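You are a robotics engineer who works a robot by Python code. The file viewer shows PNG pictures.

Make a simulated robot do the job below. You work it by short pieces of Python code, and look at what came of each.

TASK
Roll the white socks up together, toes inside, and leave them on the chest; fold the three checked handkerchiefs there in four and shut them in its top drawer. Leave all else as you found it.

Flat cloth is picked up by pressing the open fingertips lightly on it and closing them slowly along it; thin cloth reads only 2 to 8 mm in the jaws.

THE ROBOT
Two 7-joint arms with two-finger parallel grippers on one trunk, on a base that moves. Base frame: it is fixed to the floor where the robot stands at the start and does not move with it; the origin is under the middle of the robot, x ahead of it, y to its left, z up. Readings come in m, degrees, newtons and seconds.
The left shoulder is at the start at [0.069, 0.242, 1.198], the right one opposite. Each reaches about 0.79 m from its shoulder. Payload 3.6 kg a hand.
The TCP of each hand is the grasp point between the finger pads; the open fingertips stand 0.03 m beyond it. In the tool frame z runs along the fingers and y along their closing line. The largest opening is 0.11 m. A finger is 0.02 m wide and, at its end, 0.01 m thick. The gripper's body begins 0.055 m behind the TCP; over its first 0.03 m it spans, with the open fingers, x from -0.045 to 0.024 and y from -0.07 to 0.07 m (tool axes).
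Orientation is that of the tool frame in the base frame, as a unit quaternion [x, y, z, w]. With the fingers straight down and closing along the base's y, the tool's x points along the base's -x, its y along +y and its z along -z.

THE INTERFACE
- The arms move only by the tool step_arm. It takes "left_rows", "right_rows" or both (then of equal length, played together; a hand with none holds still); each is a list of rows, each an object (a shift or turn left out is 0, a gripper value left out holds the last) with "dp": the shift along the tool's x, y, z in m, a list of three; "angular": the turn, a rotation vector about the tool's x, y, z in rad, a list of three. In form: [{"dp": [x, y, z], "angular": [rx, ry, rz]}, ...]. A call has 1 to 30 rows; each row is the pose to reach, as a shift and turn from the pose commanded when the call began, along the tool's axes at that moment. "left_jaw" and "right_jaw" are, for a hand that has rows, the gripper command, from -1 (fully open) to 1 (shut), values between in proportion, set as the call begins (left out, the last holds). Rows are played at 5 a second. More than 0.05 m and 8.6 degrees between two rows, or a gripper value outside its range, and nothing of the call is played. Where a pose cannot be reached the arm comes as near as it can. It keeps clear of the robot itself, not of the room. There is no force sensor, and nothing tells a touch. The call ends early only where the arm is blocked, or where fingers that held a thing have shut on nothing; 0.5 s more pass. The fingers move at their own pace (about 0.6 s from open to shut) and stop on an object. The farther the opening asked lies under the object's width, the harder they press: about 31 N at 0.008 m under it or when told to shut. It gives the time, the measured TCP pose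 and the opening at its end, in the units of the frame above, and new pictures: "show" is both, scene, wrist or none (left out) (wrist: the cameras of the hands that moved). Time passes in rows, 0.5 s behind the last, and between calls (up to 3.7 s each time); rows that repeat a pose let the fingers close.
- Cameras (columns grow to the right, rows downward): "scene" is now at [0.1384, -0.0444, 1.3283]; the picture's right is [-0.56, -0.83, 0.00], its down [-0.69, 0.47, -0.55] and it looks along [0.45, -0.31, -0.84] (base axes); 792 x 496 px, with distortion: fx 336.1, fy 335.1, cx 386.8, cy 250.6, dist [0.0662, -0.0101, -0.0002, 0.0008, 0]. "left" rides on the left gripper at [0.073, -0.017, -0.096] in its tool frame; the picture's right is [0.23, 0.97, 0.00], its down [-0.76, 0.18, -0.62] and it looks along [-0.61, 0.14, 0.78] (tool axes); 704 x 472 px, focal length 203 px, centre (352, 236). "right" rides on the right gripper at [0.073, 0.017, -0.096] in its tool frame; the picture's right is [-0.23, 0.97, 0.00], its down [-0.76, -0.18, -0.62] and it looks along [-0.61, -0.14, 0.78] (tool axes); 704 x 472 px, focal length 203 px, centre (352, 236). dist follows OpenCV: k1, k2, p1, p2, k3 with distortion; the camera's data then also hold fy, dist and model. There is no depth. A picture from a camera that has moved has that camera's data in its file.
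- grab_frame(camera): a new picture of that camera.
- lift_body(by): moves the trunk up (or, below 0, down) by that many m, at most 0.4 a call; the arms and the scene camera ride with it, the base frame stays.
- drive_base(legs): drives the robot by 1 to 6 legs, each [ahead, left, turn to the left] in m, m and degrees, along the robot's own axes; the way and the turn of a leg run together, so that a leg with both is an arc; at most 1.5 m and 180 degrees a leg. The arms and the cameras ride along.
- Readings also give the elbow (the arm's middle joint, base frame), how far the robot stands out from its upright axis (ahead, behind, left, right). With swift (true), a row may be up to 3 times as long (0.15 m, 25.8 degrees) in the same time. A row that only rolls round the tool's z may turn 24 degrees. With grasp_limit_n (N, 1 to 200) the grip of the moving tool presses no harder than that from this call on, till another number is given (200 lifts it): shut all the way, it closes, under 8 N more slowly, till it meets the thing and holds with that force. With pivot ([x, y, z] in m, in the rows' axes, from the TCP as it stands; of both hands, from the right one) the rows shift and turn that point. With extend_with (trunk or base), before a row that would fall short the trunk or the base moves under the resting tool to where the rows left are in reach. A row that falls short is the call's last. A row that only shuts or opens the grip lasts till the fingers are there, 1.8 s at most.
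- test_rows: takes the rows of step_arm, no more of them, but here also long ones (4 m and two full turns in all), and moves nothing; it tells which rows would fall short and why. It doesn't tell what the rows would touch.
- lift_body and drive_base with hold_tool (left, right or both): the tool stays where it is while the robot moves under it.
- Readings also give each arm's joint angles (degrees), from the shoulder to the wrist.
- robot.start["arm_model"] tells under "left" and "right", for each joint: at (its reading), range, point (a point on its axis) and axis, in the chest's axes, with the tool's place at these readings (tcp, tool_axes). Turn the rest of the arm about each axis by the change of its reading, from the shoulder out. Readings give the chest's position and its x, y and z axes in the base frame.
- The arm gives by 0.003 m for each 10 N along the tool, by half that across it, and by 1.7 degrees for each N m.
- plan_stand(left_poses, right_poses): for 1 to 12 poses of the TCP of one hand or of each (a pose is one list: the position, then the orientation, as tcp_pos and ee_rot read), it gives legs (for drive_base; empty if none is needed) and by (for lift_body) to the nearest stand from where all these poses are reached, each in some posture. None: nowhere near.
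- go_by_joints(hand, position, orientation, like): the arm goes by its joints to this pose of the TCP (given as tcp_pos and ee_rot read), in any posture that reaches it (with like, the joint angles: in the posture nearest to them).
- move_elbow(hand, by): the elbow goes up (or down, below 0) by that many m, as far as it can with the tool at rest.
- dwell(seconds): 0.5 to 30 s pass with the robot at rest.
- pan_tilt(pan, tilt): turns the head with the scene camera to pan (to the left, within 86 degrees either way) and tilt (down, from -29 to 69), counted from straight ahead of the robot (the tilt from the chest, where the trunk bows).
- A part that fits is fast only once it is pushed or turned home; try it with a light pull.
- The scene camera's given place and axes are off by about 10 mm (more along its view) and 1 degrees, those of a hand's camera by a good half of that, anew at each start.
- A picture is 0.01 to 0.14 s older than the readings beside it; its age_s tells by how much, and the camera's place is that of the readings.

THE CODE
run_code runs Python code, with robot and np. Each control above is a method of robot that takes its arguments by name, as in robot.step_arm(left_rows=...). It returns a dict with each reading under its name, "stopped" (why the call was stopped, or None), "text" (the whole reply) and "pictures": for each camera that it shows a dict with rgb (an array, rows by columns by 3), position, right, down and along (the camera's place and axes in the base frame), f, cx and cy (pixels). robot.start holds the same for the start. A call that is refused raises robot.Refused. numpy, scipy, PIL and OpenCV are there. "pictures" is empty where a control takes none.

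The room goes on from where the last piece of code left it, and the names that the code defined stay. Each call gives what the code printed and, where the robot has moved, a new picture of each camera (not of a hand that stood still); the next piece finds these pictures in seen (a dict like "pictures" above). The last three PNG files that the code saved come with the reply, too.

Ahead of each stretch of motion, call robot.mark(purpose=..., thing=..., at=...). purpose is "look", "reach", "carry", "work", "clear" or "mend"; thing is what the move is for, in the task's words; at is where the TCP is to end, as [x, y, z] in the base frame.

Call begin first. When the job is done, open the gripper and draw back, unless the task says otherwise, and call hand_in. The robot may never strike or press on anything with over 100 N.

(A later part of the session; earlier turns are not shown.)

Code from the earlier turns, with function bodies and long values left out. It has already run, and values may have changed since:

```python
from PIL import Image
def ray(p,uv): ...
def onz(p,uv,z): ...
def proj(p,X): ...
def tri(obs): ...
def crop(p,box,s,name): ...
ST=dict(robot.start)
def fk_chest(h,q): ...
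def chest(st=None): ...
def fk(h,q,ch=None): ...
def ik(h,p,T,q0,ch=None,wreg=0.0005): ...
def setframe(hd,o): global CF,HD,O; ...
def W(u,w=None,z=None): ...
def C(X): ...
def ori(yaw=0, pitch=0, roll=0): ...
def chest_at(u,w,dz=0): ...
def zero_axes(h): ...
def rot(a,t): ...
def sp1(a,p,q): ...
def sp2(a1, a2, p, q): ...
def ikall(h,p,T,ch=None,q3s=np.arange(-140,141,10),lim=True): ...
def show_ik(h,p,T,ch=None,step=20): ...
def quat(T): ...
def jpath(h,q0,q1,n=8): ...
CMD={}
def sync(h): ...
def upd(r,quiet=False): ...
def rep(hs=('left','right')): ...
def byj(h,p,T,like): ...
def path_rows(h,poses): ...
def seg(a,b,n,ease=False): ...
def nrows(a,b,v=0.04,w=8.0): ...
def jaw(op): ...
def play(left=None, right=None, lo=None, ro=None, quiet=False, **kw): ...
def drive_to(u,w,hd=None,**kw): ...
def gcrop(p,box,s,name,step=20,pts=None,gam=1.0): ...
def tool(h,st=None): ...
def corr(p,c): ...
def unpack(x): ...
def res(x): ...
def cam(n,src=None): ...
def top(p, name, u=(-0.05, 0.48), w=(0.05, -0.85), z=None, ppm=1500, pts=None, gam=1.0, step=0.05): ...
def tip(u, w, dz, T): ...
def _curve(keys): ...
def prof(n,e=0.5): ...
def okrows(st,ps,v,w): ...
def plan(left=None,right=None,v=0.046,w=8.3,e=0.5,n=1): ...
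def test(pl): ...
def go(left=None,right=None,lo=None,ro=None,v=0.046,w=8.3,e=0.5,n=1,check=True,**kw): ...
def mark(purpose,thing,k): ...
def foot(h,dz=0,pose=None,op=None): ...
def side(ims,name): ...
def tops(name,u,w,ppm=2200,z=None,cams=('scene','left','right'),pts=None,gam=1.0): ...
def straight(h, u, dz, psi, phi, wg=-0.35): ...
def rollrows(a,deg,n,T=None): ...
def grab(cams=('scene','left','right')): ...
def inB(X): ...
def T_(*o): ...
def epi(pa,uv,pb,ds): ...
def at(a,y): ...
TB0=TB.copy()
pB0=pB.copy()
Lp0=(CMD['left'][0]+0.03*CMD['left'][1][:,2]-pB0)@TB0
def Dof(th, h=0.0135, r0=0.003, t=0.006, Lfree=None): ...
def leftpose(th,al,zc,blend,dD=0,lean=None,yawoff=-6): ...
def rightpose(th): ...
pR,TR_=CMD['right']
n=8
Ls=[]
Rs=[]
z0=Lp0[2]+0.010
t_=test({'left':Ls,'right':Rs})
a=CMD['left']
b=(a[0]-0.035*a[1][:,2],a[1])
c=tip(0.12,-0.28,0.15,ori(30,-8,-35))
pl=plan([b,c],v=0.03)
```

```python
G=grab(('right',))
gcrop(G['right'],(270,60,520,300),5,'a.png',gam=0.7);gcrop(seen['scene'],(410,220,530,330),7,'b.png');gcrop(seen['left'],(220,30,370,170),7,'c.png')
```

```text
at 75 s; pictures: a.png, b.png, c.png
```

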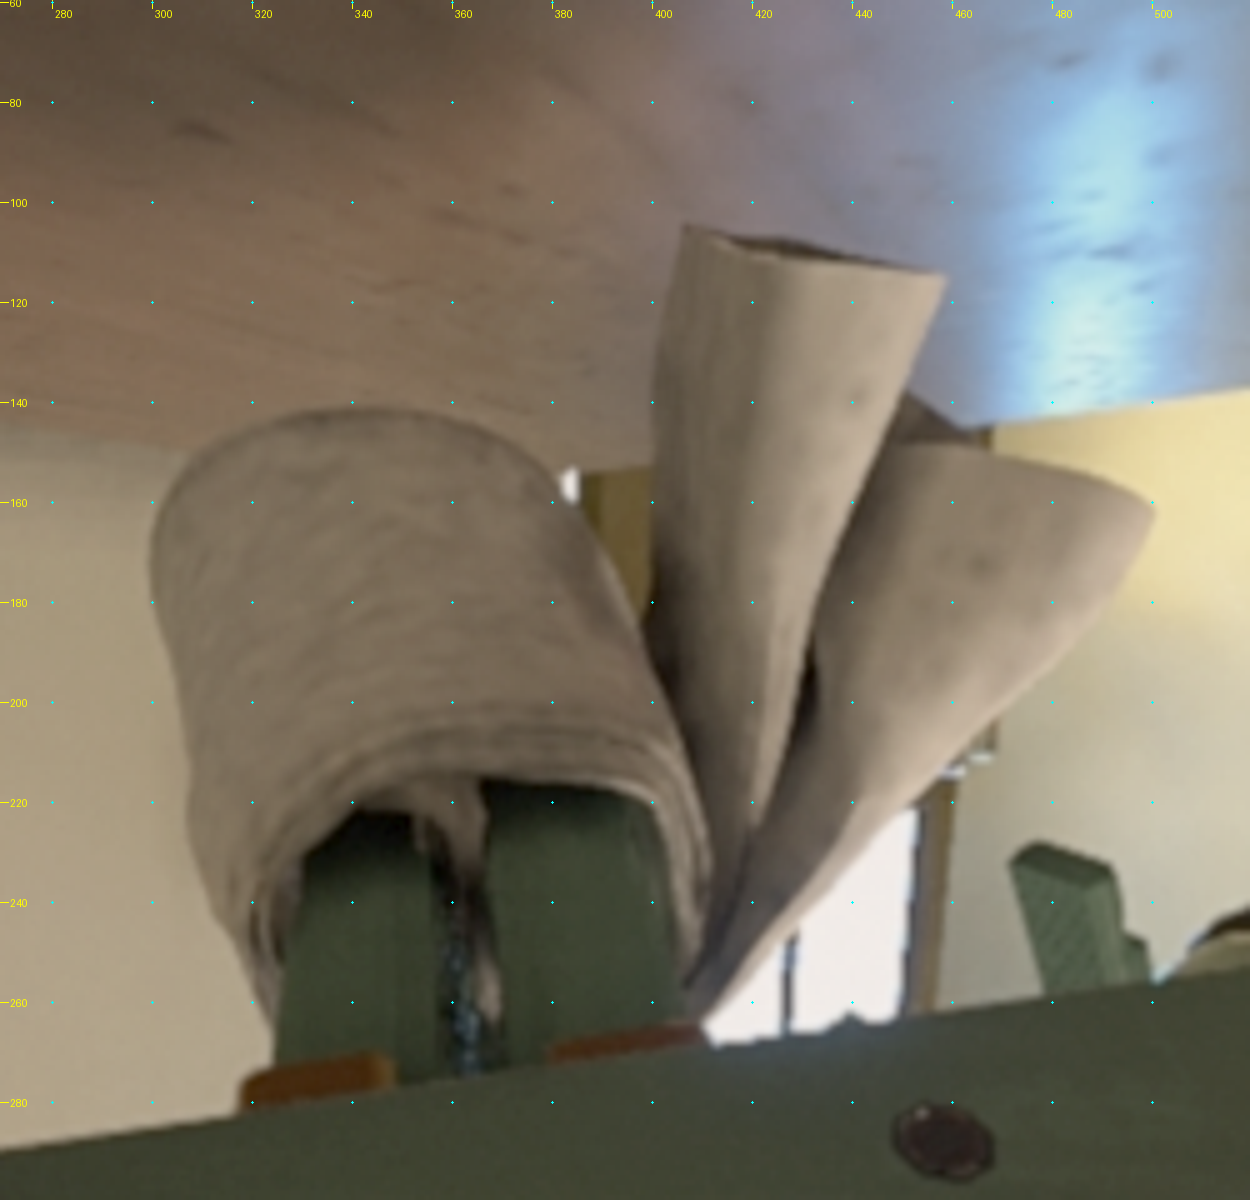

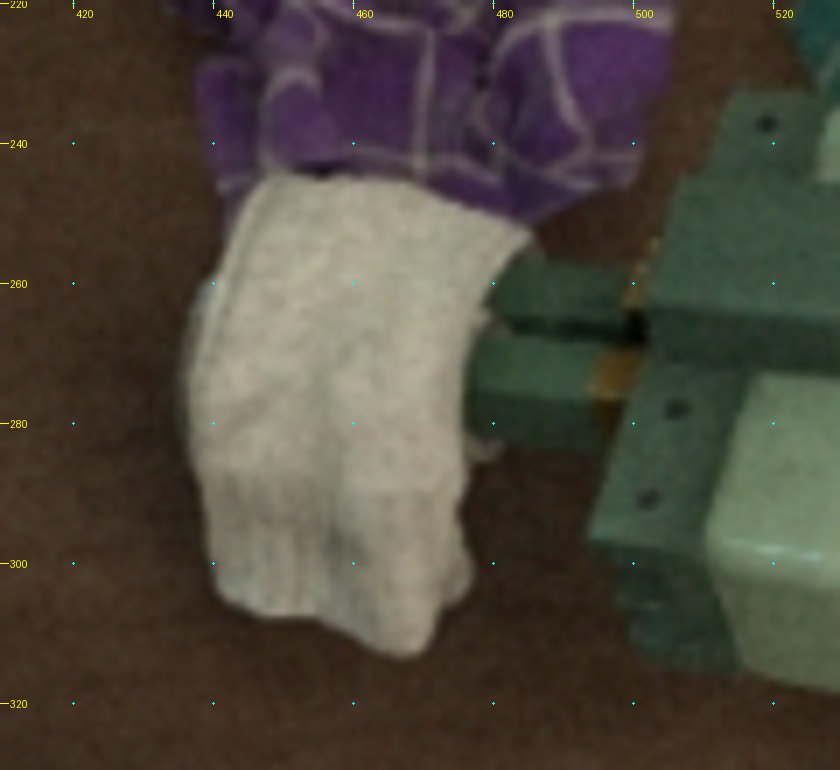

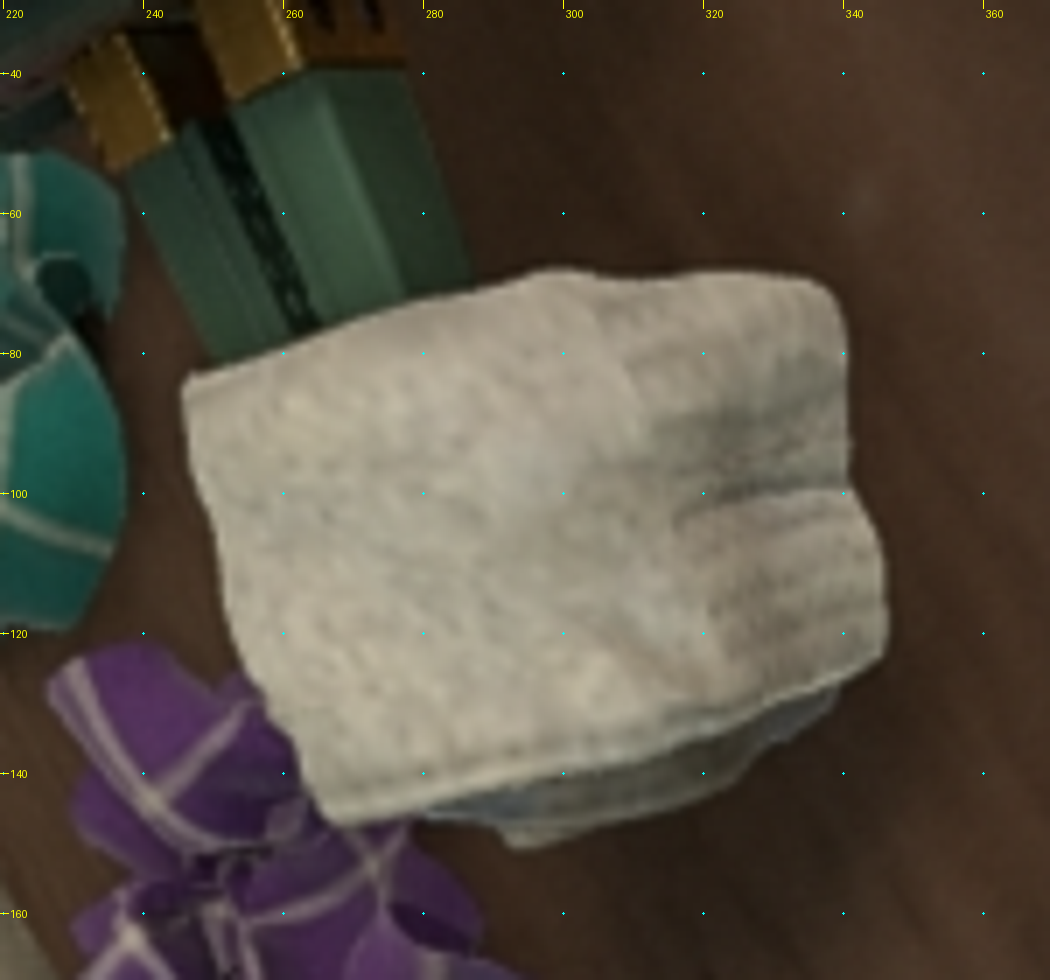

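```python
Gs,Gl,Gr=cam('scene'),cam('left'),cam('right',G)
def inB(X): return (np.array(X)-pB0)@TB0
T_((Gs,(467,312)),(Gl,(337,73)),(Gr,(500,161)))
T_((Gs,(441,304)),(Gl,(346,122)))
T_((Gs,(446,245)),(Gl,(266,146)))
T_((Gs,(485,253)),(Gl,(246,84)))
T_((Gs,(437,275)),(Gl,(310,140)))
t,T=tool('right')
for x in(-0.01,0.01): print(proj(Gl,[t+T@[x,0.015,z] for z in(-0.045,-0.02,0,0.03,0.055)]).round(),proj(Gs,[t+T@[x,0.015,z] for z in(-0.045,-0.02,0,0.03,0.055)]).round())
def onBy(p,uv,y):
    r=ray(p,uv)[0]@TB0;o=inB(p['position']); return o+r*(y-o[1])/r[1]
print('far bottom edge',onBy(Gl,(294,150),0.01), 'inner cuff',[onBy(Gr,uv,y).round(3) for uv,y in(((406,105),0.025),((458,115),0.04))])
```

```text
C [ 0.095 -0.412  0.91 ] B [ 0.035  0.055 -0.003] [array([-1.9, -1.5]), array([ 2.9, -8.1]), array([-11.1,  -0. ])]
C [ 0.135 -0.39   0.87 ] B [0.055 0.034 0.05 ] [array([ 0.5, -0.9]), array([ 1.3, -0. ])]
C [ 0.187 -0.395  0.957] B [-0.035 -0.012  0.036] [array([-0.2, -1.3]), array([ 1.5, -1.1])]
C [ 0.165 -0.451  0.957] B [-0.01  -0.025 -0.017] [array([-0. , -0.9]), array([ 1.3, -0.7])]
C [ 0.159 -0.382  0.92 ] B [0.    0.019 0.048] [array([ 0.3, -2. ]), array([ 2.8, -1. ])]
[[258.  23.]
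 [274.  62.]
 [286.  89.]
 [300. 123.]
 [310. 148.]] [[497. 275.]
 [479. 273.]
 [466. 272.]
 [447. 270.]
 [433. 268.]]
[[272.  24.]
 [286.  60.]
 [296.  85.]
 [308. 118.]
 [317. 141.]] [[500. 283.]
 [483. 281.]
 [470. 279.]
 [452. 277.]
 [437. 276.]]
far bottom edge [-0.0243  0.01    0.0487] inner cuff [array([0.053, 0.025, 0.038]), array([0.053, 0.04 , 0.005])]
at 75 s; pictures: none, as the robot has not moved
```

```python
def lp(x,y,z,T): return (pB0+TB0@np.array([x,y,z])-0.03*T[:,2],T)
for yw,pt,rl in((56,-25,0),(50,-25,-10),(48,-20,-12)):
    print(yw,pt,rl);show_ik('left',*lp(0.035,0.0,0.044,ori(yw,pt,rl)))
for u_,w_,yw in((0.30,-0.08,60),(0.33,-0.08,75),(0.07,-0.08,20),(0.07,-0.08,60)):
    print('set',u_,w_,yw);show_ik('left',*tip(u_,w_,0.02,ori(yw,0,-52)))
```

```text
56 -25 0
   [ 104.  -22. -140.   42.  -34.   69. -108.] elbow [ 0.03 -0.14  1.2 ]
   [  97.  -16. -120.   42.  160.  -74.  121.] elbow [ 0.04 -0.12  1.18]
   [  97.  -16. -120.   42.  -62.   74. -101.] elbow [ 0.04 -0.12  1.18]
   [  89.  -14. -100.   42.  139.  -83.  130.] elbow [ 0.04 -0.11  1.15]
   [  89.  -14. -100.   42.  -89.   83.  -98.] elbow [ 0.04 -0.11  1.15]
   [ 81. -14. -80.  42. 121. -94. 136.] elbow [ 0.03 -0.11  1.12]
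   [  81.  -14.  -80.   42. -116.   94. -100.] elbow [ 0.03 -0.11  1.12]
   [  73.  -16.  -60.   42.  104. -106.  140.] elbow [ 0.01 -0.12  1.09]
   [  73.  -16.  -60.   42. -143.  106. -107.] elbow [ 0.01 -0.12  1.09]
   [  67.  -22.  -40.   42.   88. -116.  141.] elbow [-0.   -0.14  1.07]
50 -25 -10
   [ 109.  -17. -140.   58.  -27.   50. -107.] elbow [ 0.03 -0.12  1.23]
   [ 100.  -10. -120.   58.  150.  -57.  117.] elbow [ 0.05 -0.09  1.19]
   [ 100.  -10. -120.   58.  -61.   57.  -94.] elbow [ 0.05 -0.09  1.19]
   [  90.   -6. -100.   58.  128.  -70.  128.] elbow [ 0.05 -0.07  1.15]
   [  90.   -6. -100.   58.  -91.   70.  -90.] elbow [ 0.05 -0.07  1.15]
   [ 79.  -6. -80.  58. 112. -84. 135.] elbow [ 0.04 -0.07  1.1 ]
   [  79.   -6.  -80.   58. -117.   84.  -94.] elbow [ 0.04 -0.07  1.1 ]
   [  68.  -10.  -60.   58.   98. -100.  139.] elbow [ 0.01 -0.09  1.06]
   [  68.  -10.  -60.   58. -144.  100. -103.] elbow [ 0.01 -0.09  1.06]
   [  59.  -17.  -40.   58.   83. -114.  139.] elbow [-0.02 -0.12  1.03]
48 -20 -12
   [ 112.  -18. -140.   61.  -32.   46. -101.] elbow [ 0.03 -0.13  1.24]
   [ 102.  -10. -120.   61.  142.  -55.  121.] elbow [ 0.05 -0.09  1.2 ]
   [ 102.  -10. -120.   61.  -68.   55.  -88.] elbow [ 0.05 -0.09  1.2 ]
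   [  90.   -6. -100.   61.  121.  -70.  132.] elbow [ 0.05 -0.07  1.15]
   [  90.   -6. -100.   61.  -97.   70.  -86.] elbow [ 0.05 -0.07  1.15]
   [ 78.  -6. -80.  61. 106. -85. 138.] elbow [ 0.03 -0.07  1.1 ]
   [  78.   -6.  -80.   61. -124.   85.  -91.] elbow [ 0.03 -0.07  1.1 ]
   [  67.  -10.  -60.   61.   92. -102.  140.] elbow [ 0.01 -0.09  1.05]
   [  67.  -10.  -60.   61. -151.  102. -102.] elbow [ 0.01 -0.09  1.05]
   [  57.  -18.  -40.   61.   78. -116.  139.] elbow [-0.02 -0.13  1.02]
set 0.3 -0.08 60
   [ 103.   34. -140.   93.   -8.  -23. -140.] elbow [0.01 0.15 1.2 ]
   [ 103.   34. -140.   93.  160.   23.   28.] elbow [0.01 0.15 1.2 ]
   [  78.   46. -100.   93.   35.  -27.  154.] elbow [-0.04  0.19  1.11]
   [  78.   46. -100.   93. -159.   27.  -40.] elbow [-0.04  0.19  1.11]
   [ 64.  46. -80.  93.  45. -34. 136.] elbow [-0.06  0.19  1.07]
   [  64.   46.  -80.   93. -152.   34.  -62.] elbow [-0.06  0.19  1.07]
   [ 51.  42. -60.  93.  51. -42. 122.] elbow [-0.08  0.18  1.02]
   [  51.   42.  -60.   93. -151.   42.  -80.] elbow [-0.08  0.18  1.02]
   [ 39.  34. -40.  93.  54. -52. 109.] elbow [-0.1   0.15  0.98]
   [  39.   34.  -40.   93. -153.   52.  -98.] elbow [-0.1   0.15  0.98]
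   [ 30.  21. -20.  93.  54. -65.  96.] elbow [-0.12  0.09  0.93]
   [  30.   21.  -20.   93. -161.   65. -119.] elbow [-0.12  0.09  0.93]
   [ 27.   3.   0.  93.  50. -78.  82.] elbow [-0.13  0.01  0.91]
   [ 30. -16.  20.  93.  43. -88.  65.] elbow [-0.12 -0.09  0.93]
set 0.33 -0.08 75
   [ 103.   27. -140.   89.   15.  -37. -140.] elbow [0.03 0.11 1.2 ]
   [  92.   35. -120.   89.   24.  -40. -164.] elbow [0.01 0.15 1.15]
   [ 65.  39. -80.  89.  34. -48. 162.] elbow [-0.04  0.16  1.06]
   [ 52.  35. -60.  89.  35. -53. 147.] elbow [-0.06  0.15  1.01]
   [ 40.  27. -40.  89.  36. -59. 132.] elbow [-0.08  0.11  0.97]
   [ 32.  13. -20.  89.  34. -66. 114.] elbow [-0.11  0.05  0.93]
   [ 29.  -4.   0.  89.  29. -71.  93.] elbow [-0.12 -0.03  0.92]
   [ 32. -22.  20.  89.  22. -73.  73.] elbow [-0.11 -0.12  0.94]
   [  32.  -22.   20.   89.  161.   73. -148.] elbow [-0.11 -0.12  0.94]
set 0.07 -0.08 20
   [ 102.   65. -140.  120.   -7.    5.  155.] elbow [-0.1   0.26  1.19]
   [  86.   70. -120.  120.  118.  -12.   35.] elbow [-0.13  0.27  1.16]
   [  86.   70. -120.  120.  -68.   12. -151.] elbow [-0.13  0.27  1.16]
   [  69.   72. -100.  120.  108.  -19.   45.] elbow [-0.15  0.28  1.13]
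   [  69.   72. -100.  120.  -82.   19. -144.] elbow [-0.15  0.28  1.13]
   [ 52.  72. -80. 120. 104. -26.  50.] elbow [-0.17  0.28  1.11]
   [  52.   72.  -80.  120.  -89.   26. -143.] elbow [-0.17  0.28  1.11]
   [ 35.  70. -60. 120. 101. -33.  53.] elbow [-0.18  0.27  1.09]
   [  35.   70.  -60.  120.  -96.   33. -144.] elbow [-0.18  0.27  1.09]
   [ 19.  65. -40. 120. 100. -43.  56.] elbow [-0.21  0.26  1.05]
   [  19.   65.  -40.  120. -103.   43. -146.] elbow [-0.21  0.26  1.05]
   [  6.  53. -20. 120.  99. -60.  60.] elbow [-0.24  0.23  1.  ]
   [   6.   53.  -20.  120. -114.   60. -153.] elbow [-0.24  0.23  1.  ]
   [  0.  29.   0. 120.  99. -92.  64.] elbow [-0.26  0.14  0.92]
   [   0.   29.    0.  120. -135.   92. -170.] elbow [-0.26  0.14  0.92]
   [ -65.  127.   20.  120. -101.  -17.  -94.] elbow [-0.06  0.23  1.23]
   [-65. 127.  20. 120.  71.  17.  78.] elbow [-0.06  0.23  1.23]
   [   6.   -2.   20.  120.  106. -137.   73.] elbow [-0.24 -0.01  0.88]
set 0.07 -0.08 60
   [  92.   58. -140.  138.   -4.  -62. -150.] elbow [-0.08  0.24  1.16]
   [  92.   58. -140.  138.  142.   62.   -4.] elbow [-0.08  0.24  1.16]
   [  75.   65. -120.  138.   -0.  -58. -165.] elbow [-0.12  0.26  1.12]
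   [  75.   65. -120.  138.  149.   58.  -16.] elbow [-0.12  0.26  1.12]
   [  58.   67. -100.  138.  154.   56.  -26.] elbow [-0.15  0.27  1.1 ]
   [ 40.  67. -80. 138. 159.  54. -36.] elbow [-0.18  0.27  1.07]
   [ 22.  65. -60. 138.  13. -54. 162.] elbow [-0.21  0.26  1.05]
   [  5.  58. -40. 138.  21. -54. 146.] elbow [-0.24  0.24  1.01]
   [ -9.  42. -20. 138.  33. -59. 122.] elbow [-0.3   0.19  0.96]
   [-16.   8.   0. 138.  50. -77.  88.] elbow [-0.35  0.03  0.9 ]
at 75 s; pictures: none, as the robot has not moved
```

```python
TP=ori(56,-25,-8)
e_=lp(0.03,0.0,0.044,TP)
kl=[(e_[0]-0.09*TP[:,2]+TB0@[0,0.01,0.015],TP),e_]
pl=plan(kl,v=0.03,e=0.8); n=len(pl['left'])
Rs=[rightpose(350+24*min(1,i/(n*0.6))) for i in range(1,n+1)]
t_=test({'left':pl['left'],'right':Rs});print(n,t_)
if t_.startswith('every'):
    mark('reach','white socks',e_); play(pl['left'],Rs,lo=0.11)
```

```text
11 every row is in reach
left err [ 0.     -0.0006  0.0001] deg 0.1
right err [-0.0008 -0.0006  0.0003] deg 0.2
left C [ 0.169  -0.3932  0.9218] z [-0.12 -0.42 -0.9 ] y [-0.85  0.5  -0.12] open 0.11 q [ 80  -5 -82  59 112 -83 142]
right C [ 0.1496 -0.4286  0.9409] z [ 0.5   0.75 -0.42] y [-0.75  0.62  0.22] open 0.0041 q [ 47  66 -65 117 -98  18 164]
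t 77.9 chest [0.1826, -0.222, 1.2008]
at 78 s; pictures: scene, right, left
```

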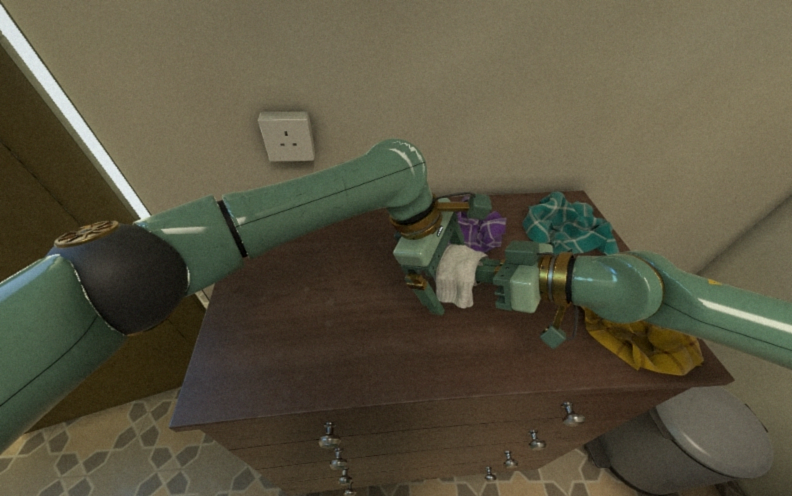

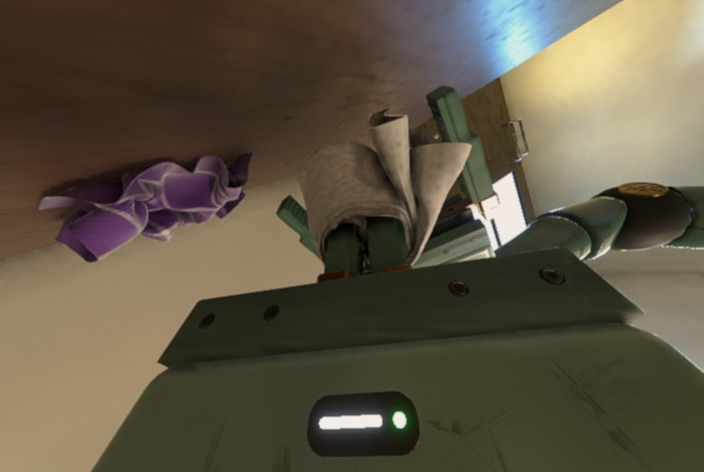

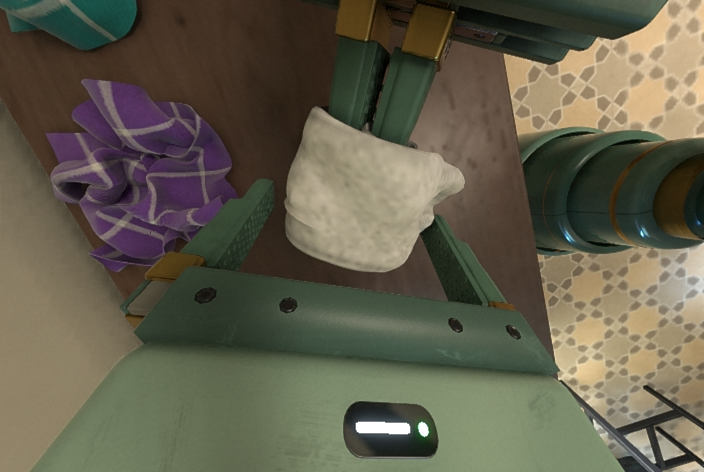

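```python
Gs,Gl,Gr=cam('scene'),cam('left'),cam('right')
t,T=tool('right'); tl,Tl=tool('left')
pl_=proj(Gl,[t+T@[-0.01,y,z] for y in(-0.002,0.002,-0.015,0.015) for z in(-0.045,0.03)]);print(pl_.round(1))
pr_=proj(Gr,[tl+Tl@[x,y,0.03] for y in(0.055,0.065,-0.055,-0.065) for x in(-0.01,0.01)]);print(pr_.round(1))
gcrop(seen['left'],(230,0,500,300),4,'a.png',pts=pl_);gcrop(seen['right'],(250,60,520,300),4.5,'b.png',pts=pr_,gam=0.7)
```

```text
[[394.8   8.9]
 [343.3 220.7]
 [408.   11.9]
 [350.4 223.7]
 [353.7  -0.2]
 [321.1 211.1]
 [453.4  21.9]
 [373.9 233.9]]
[[415.9  94.8]
 [425.3  98.2]
 [432.1  82.8]
 [444.3  84.3]
 [286.  191.9]
 [278.8 204.7]
 [277.3 198.4]
 [269.4 211.6]]
at 78 s; pictures: a.png, b.png
```

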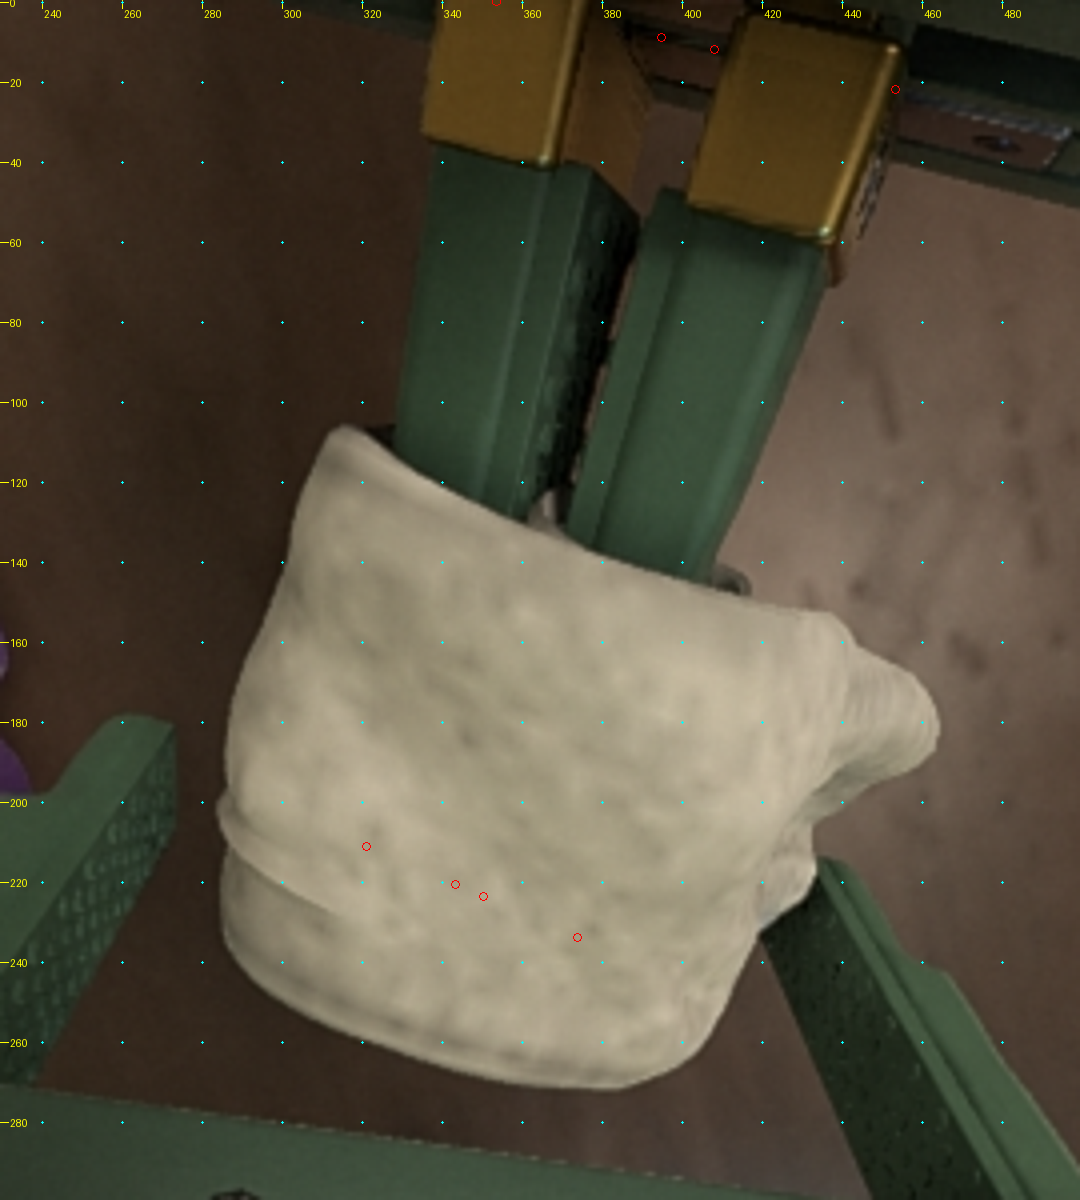

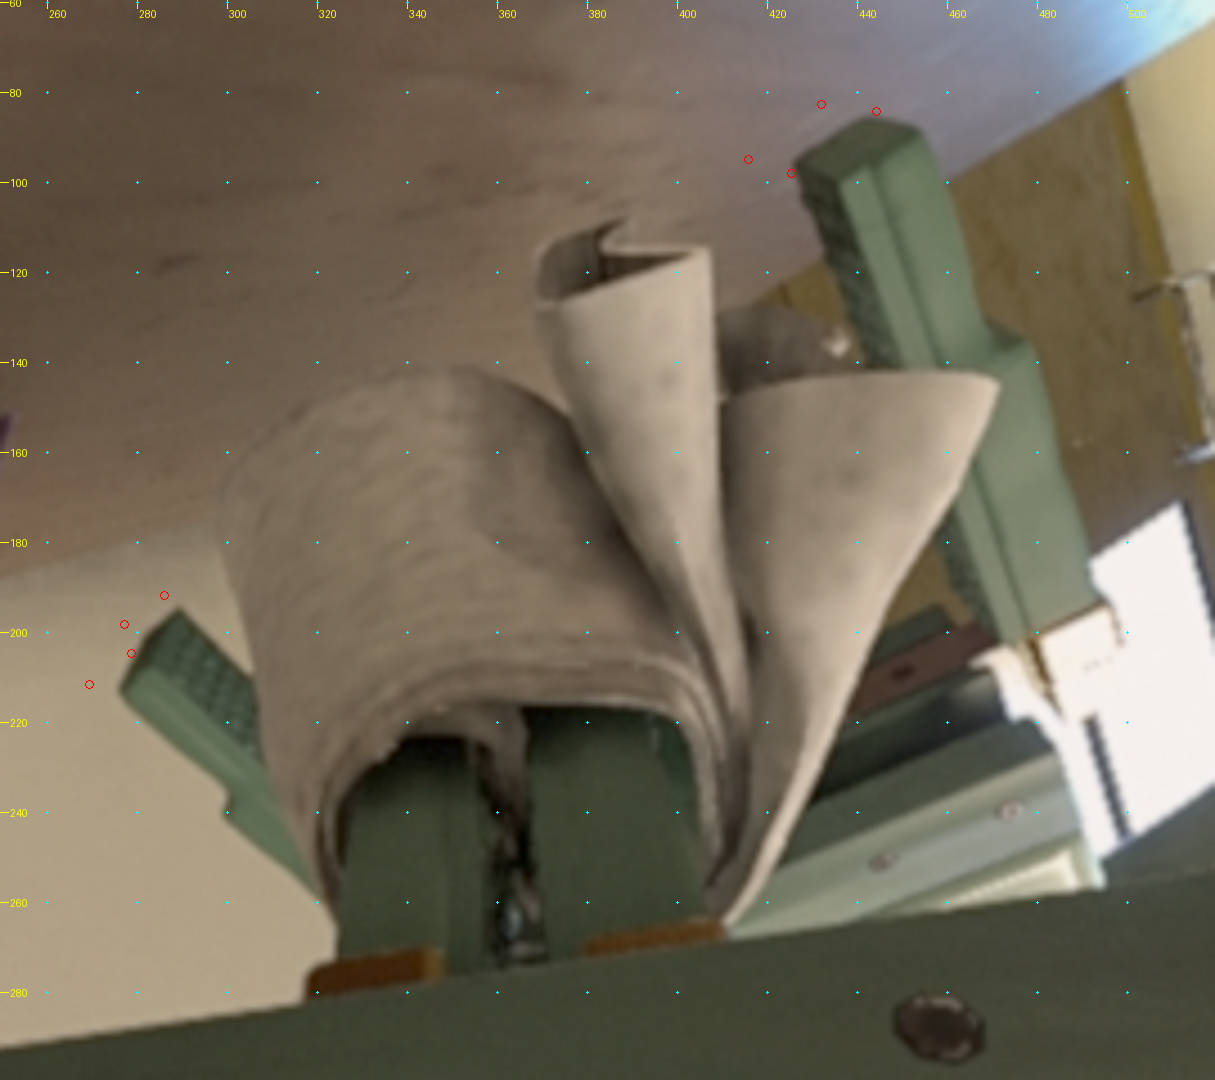

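```python
e2=lp(0.031,-0.005,0.043,TP)
play([e2]*12,None,lo=0,grasp_limit_n=7.5)
G=grab(('right',)); Image.fromarray(G['right']['rgb']).save('a.png')
```

```text
left err [-0.0004 -0.0005  0.0005] deg 0.2
left C [ 0.1719 -0.3969  0.9217] z [-0.12 -0.42 -0.9 ] y [-0.85  0.51 -0.12] open 0.0619 q [ 80  -7 -81  57 112 -84 141]
t 81.2 chest [0.1825, -0.222, 1.2008]
at 81 s; pictures: scene, left, a.png
```

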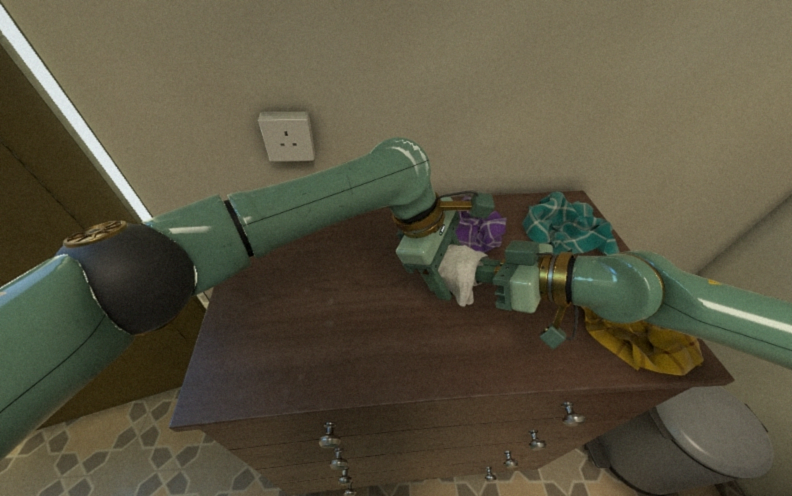

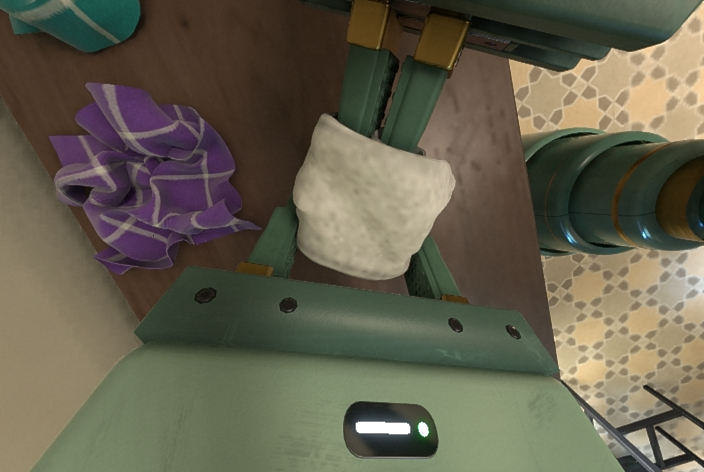

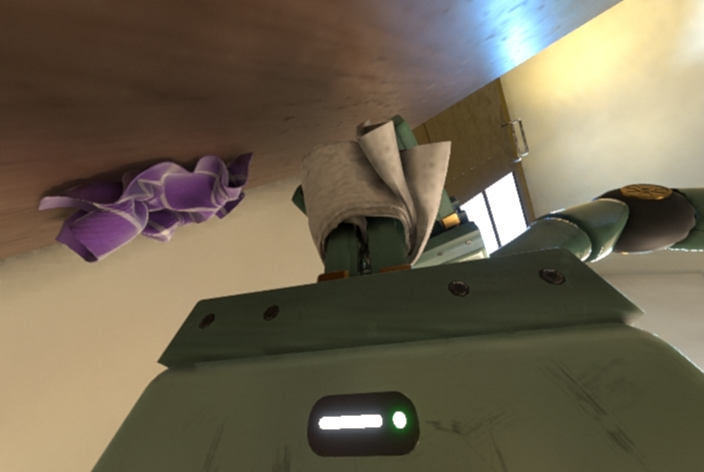

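```python
r=robot.grab_frame(camera='left'); print(r['text'][:500]); Image.fromarray(r['pictures']['left']['rgb']).save('a.png')
G=grab(('right',)); gcrop(G['right'],(250,60,520,300),4,'b.png',gam=0.7)
```

```text
taken
at 83 s; pictures: a.png, b.png
```

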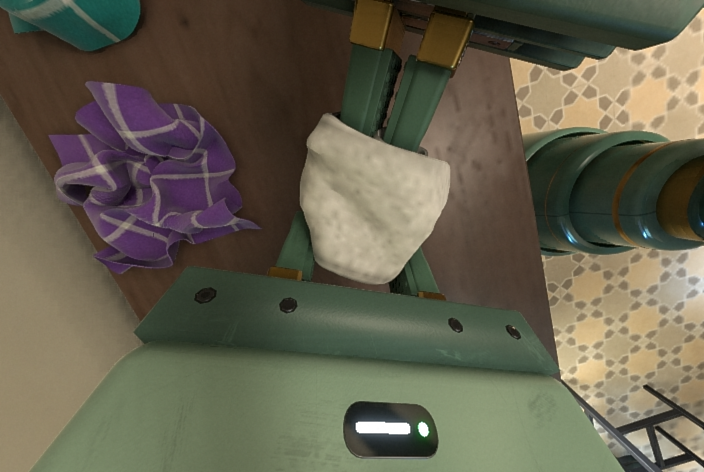

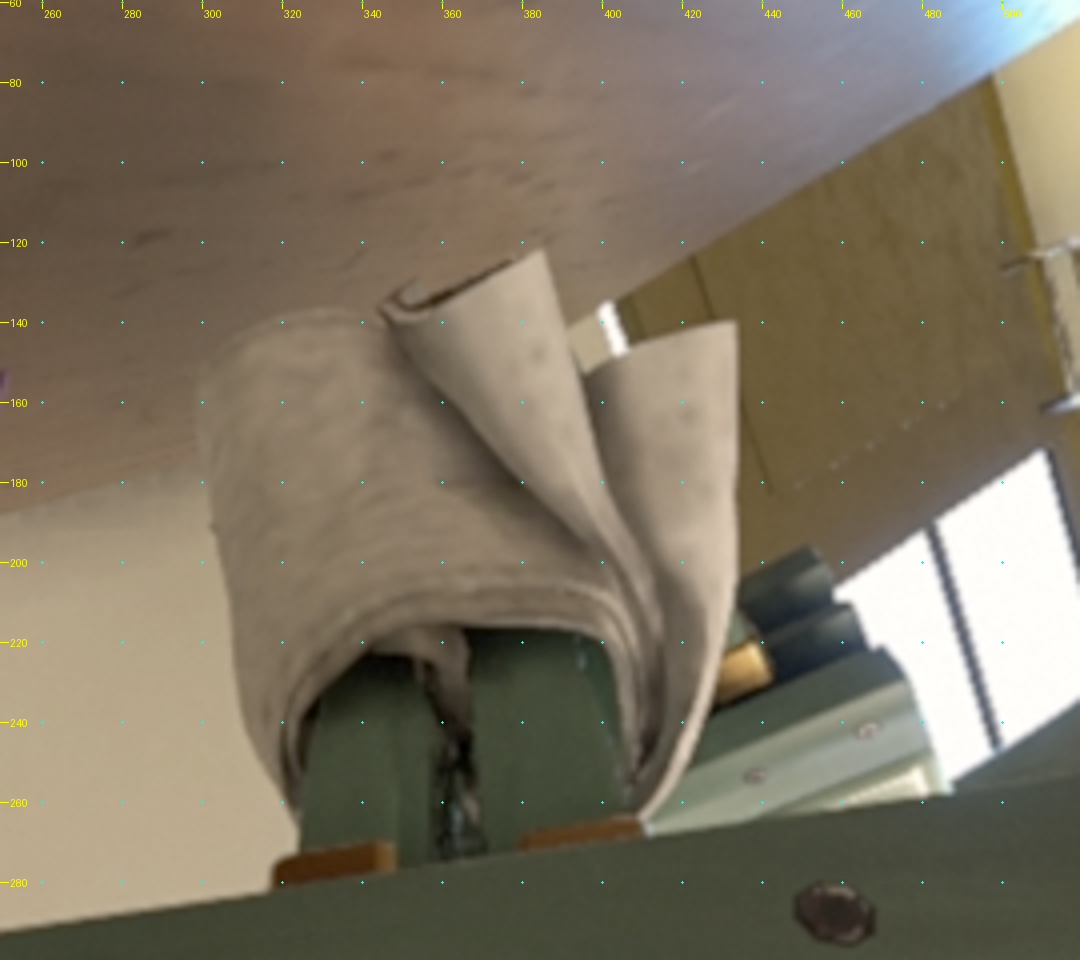

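```python
play([e2]*3,None,lo=0,grasp_limit_n=14)
G=grab(('right',)); gcrop(G['right'],(250,60,520,300),4,'b.png',gam=0.7)
```

```text
left err [ 0.0009 -0.0011  0.0004] deg 0.4
left C [ 0.1732 -0.3975  0.9216] z [-0.12 -0.42 -0.9 ] y [-0.85  0.51 -0.12] open 0.0398 q [ 80  -7 -81  56 112 -84 141]
t 83.7 chest [0.1826, -0.2222, 1.2008]
at 84 s; pictures: scene, left, b.png
```

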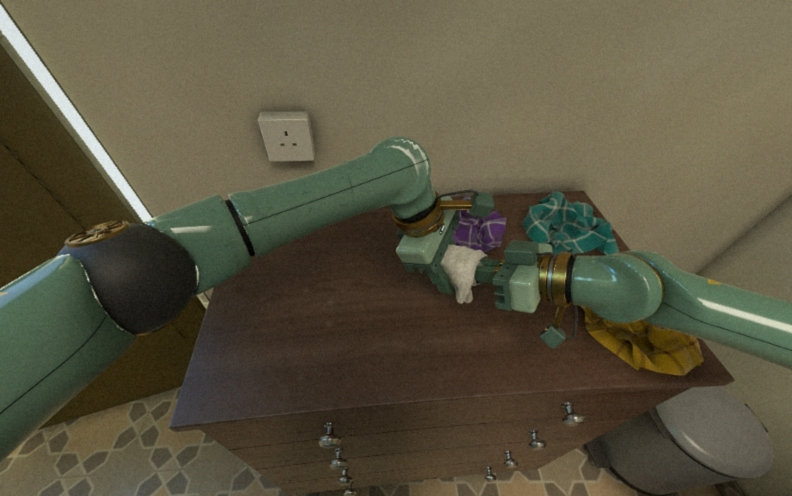

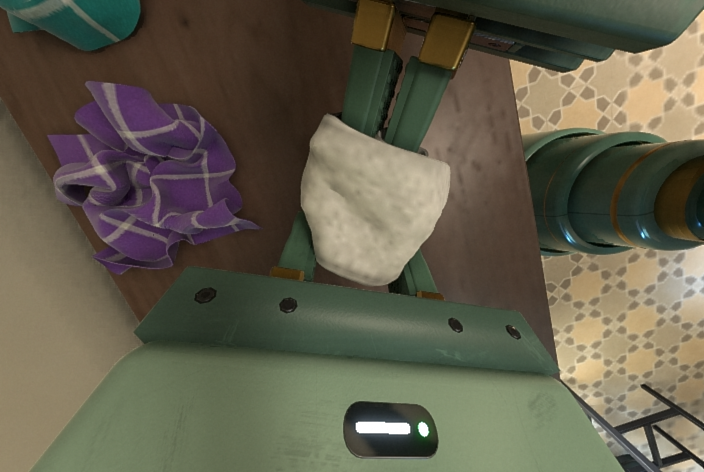

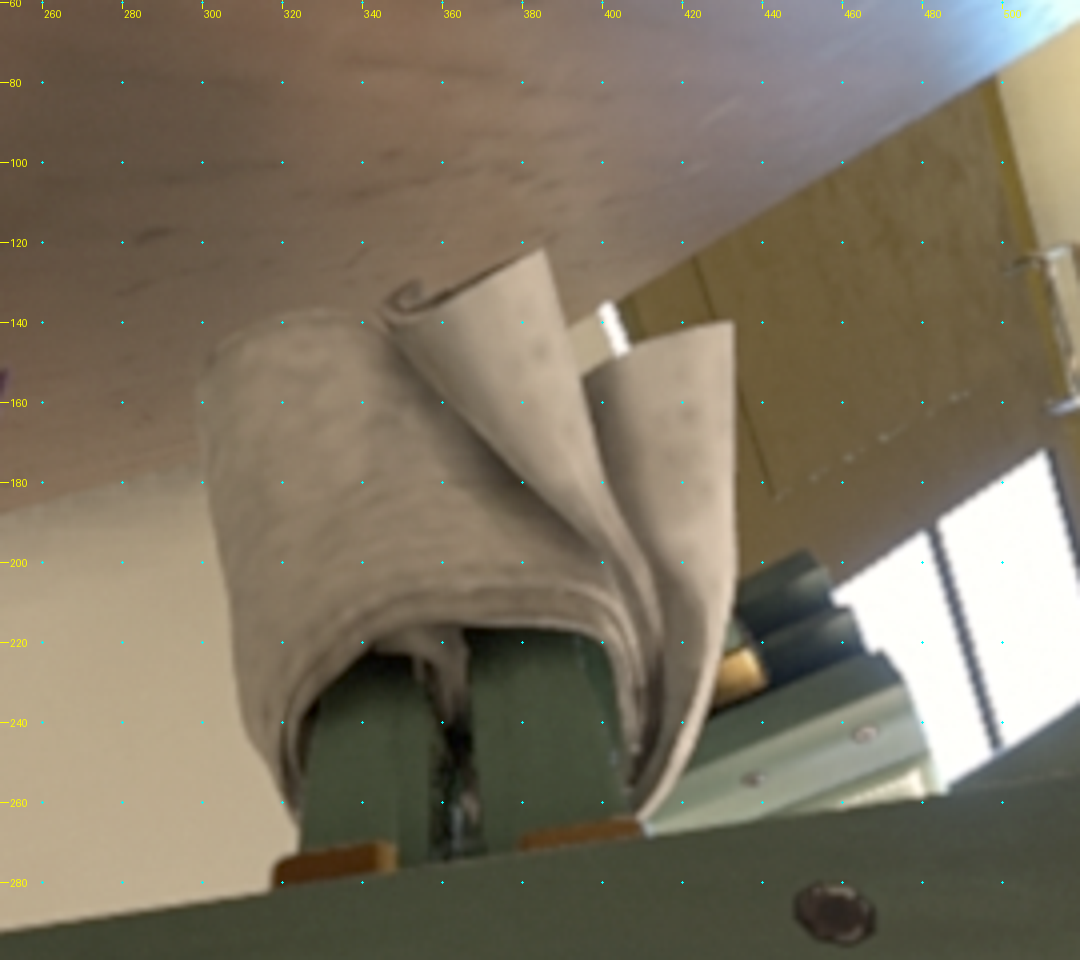

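```python
a=CMD['right']
mark('clear','white socks',(a[0]-0.10*a[1][:,2],))
Rs=[a]*2+seg(a,(a[0]-0.016*a[1][:,2],a[1]),4)+[(a[0]-0.016*a[1][:,2],a[1])]
play([e2],Rs,ro=0.0125)
```

```text
STOPPED: stopped in row 7 (left hand): the held thing left the tool; the commanded pose is now the measured one
left err [ 0.0002 -0.0006 -0.0003] deg 0.2
right err [-0.0002 -0.0004  0.0005] deg 0.2
clock: 90.4
left_tcp_pos: [0.5786, -0.4772, 0.9209]
left_ee_rot: [-0.358, 0.906, -0.139, -0.178]
left_opening: 0.016
left_joint angles: [79.6, -6.7, -81.1, 56.8, 111.8, -83.5, 140.8]
left_elbow: [0.529, -0.1301, 1.107]
right_tcp_pos: [0.538, -0.5113, 0.9479]
right_ee_rot: [-0.199, 0.819, 0.25, 0.476]
right_opening: 0.0125
right_joint angles: [46.5, 68.8, -64.2, 118.5, -92.6, 17.7, 159.1]
right_elbow: [0.1601, -0.7569, 1.0991]
left joints allow a turn about the tool's z of: [310.0, -30.0]
right joints allow a turn about the tool's z of: [10.0, -330.0]
trunk travel left (down, up): [-0.314, 0.449]
robot x, y, heading: [0.1375, -0.2106, -14.7]
stands out: [0.57, 0.3, 0.3, 0.6]
chest position: [
left C [ 0.1726 -0.3971  0.9209] z [-0.12 -0.42 -0.9 ] y [-0.86  0.5  -0.12] open 0.016 q [ 80  -7 -81  57 112 -84 141]
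right C [ 0.1421 -0.4404  0.9479] z [ 0.5   0.75 -0.42] y [-0.75  0.62  0.22] open 0.0125 q [ 46  69 -64 118 -93  18 159]
t 90.4 chest [0.1826, -0.2221, 1.2008]
Traceback (most recent call last):
  File "code60", line 5, in <module>
    play([e2],Rs,ro=0.0125)
    ~~~~^^^^^^^^^^^^^^^^^^^
  File "code10", line 41, in play
    rep(tuple(Ps)); raise RuntimeError('move fell short')
                    ^^^^^^^^^^^^^^^^^^^^^^^^^^^^^^^^^^^^^
RuntimeError: move fell short
at 90 s; pictures: scene, right, left
```

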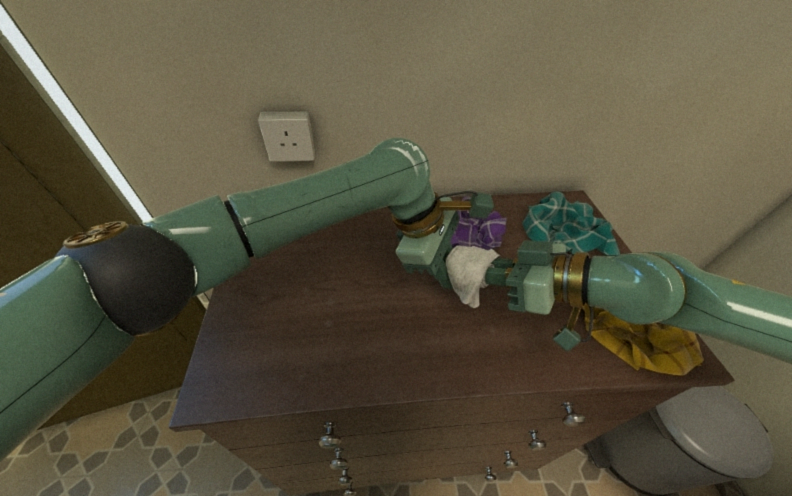

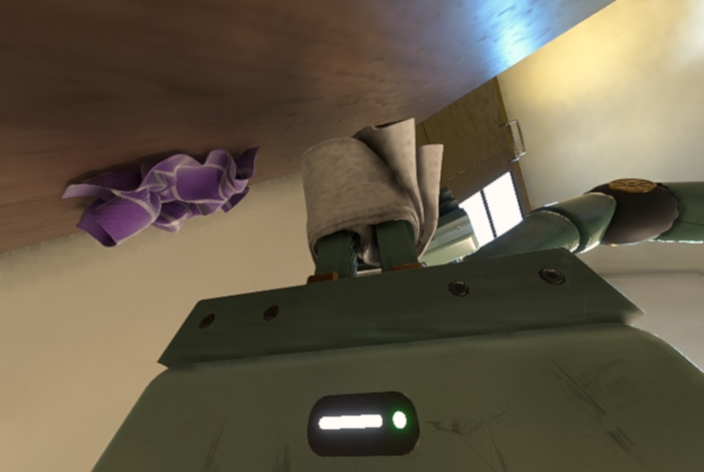

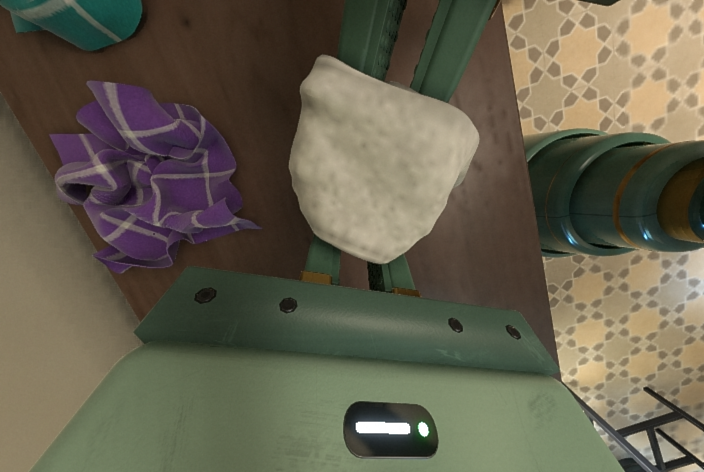

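```python
G=grab()
gcrop(G['left'],(250,0,510,310),4,'a.png');gcrop(G['right'],(270,90,500,300),4.5,'b.png',gam=0.7);gcrop(G['scene'],(390,210,540,330),7,'c.png')
```

```text
at 91 s; pictures: a.png, b.png, c.png
```

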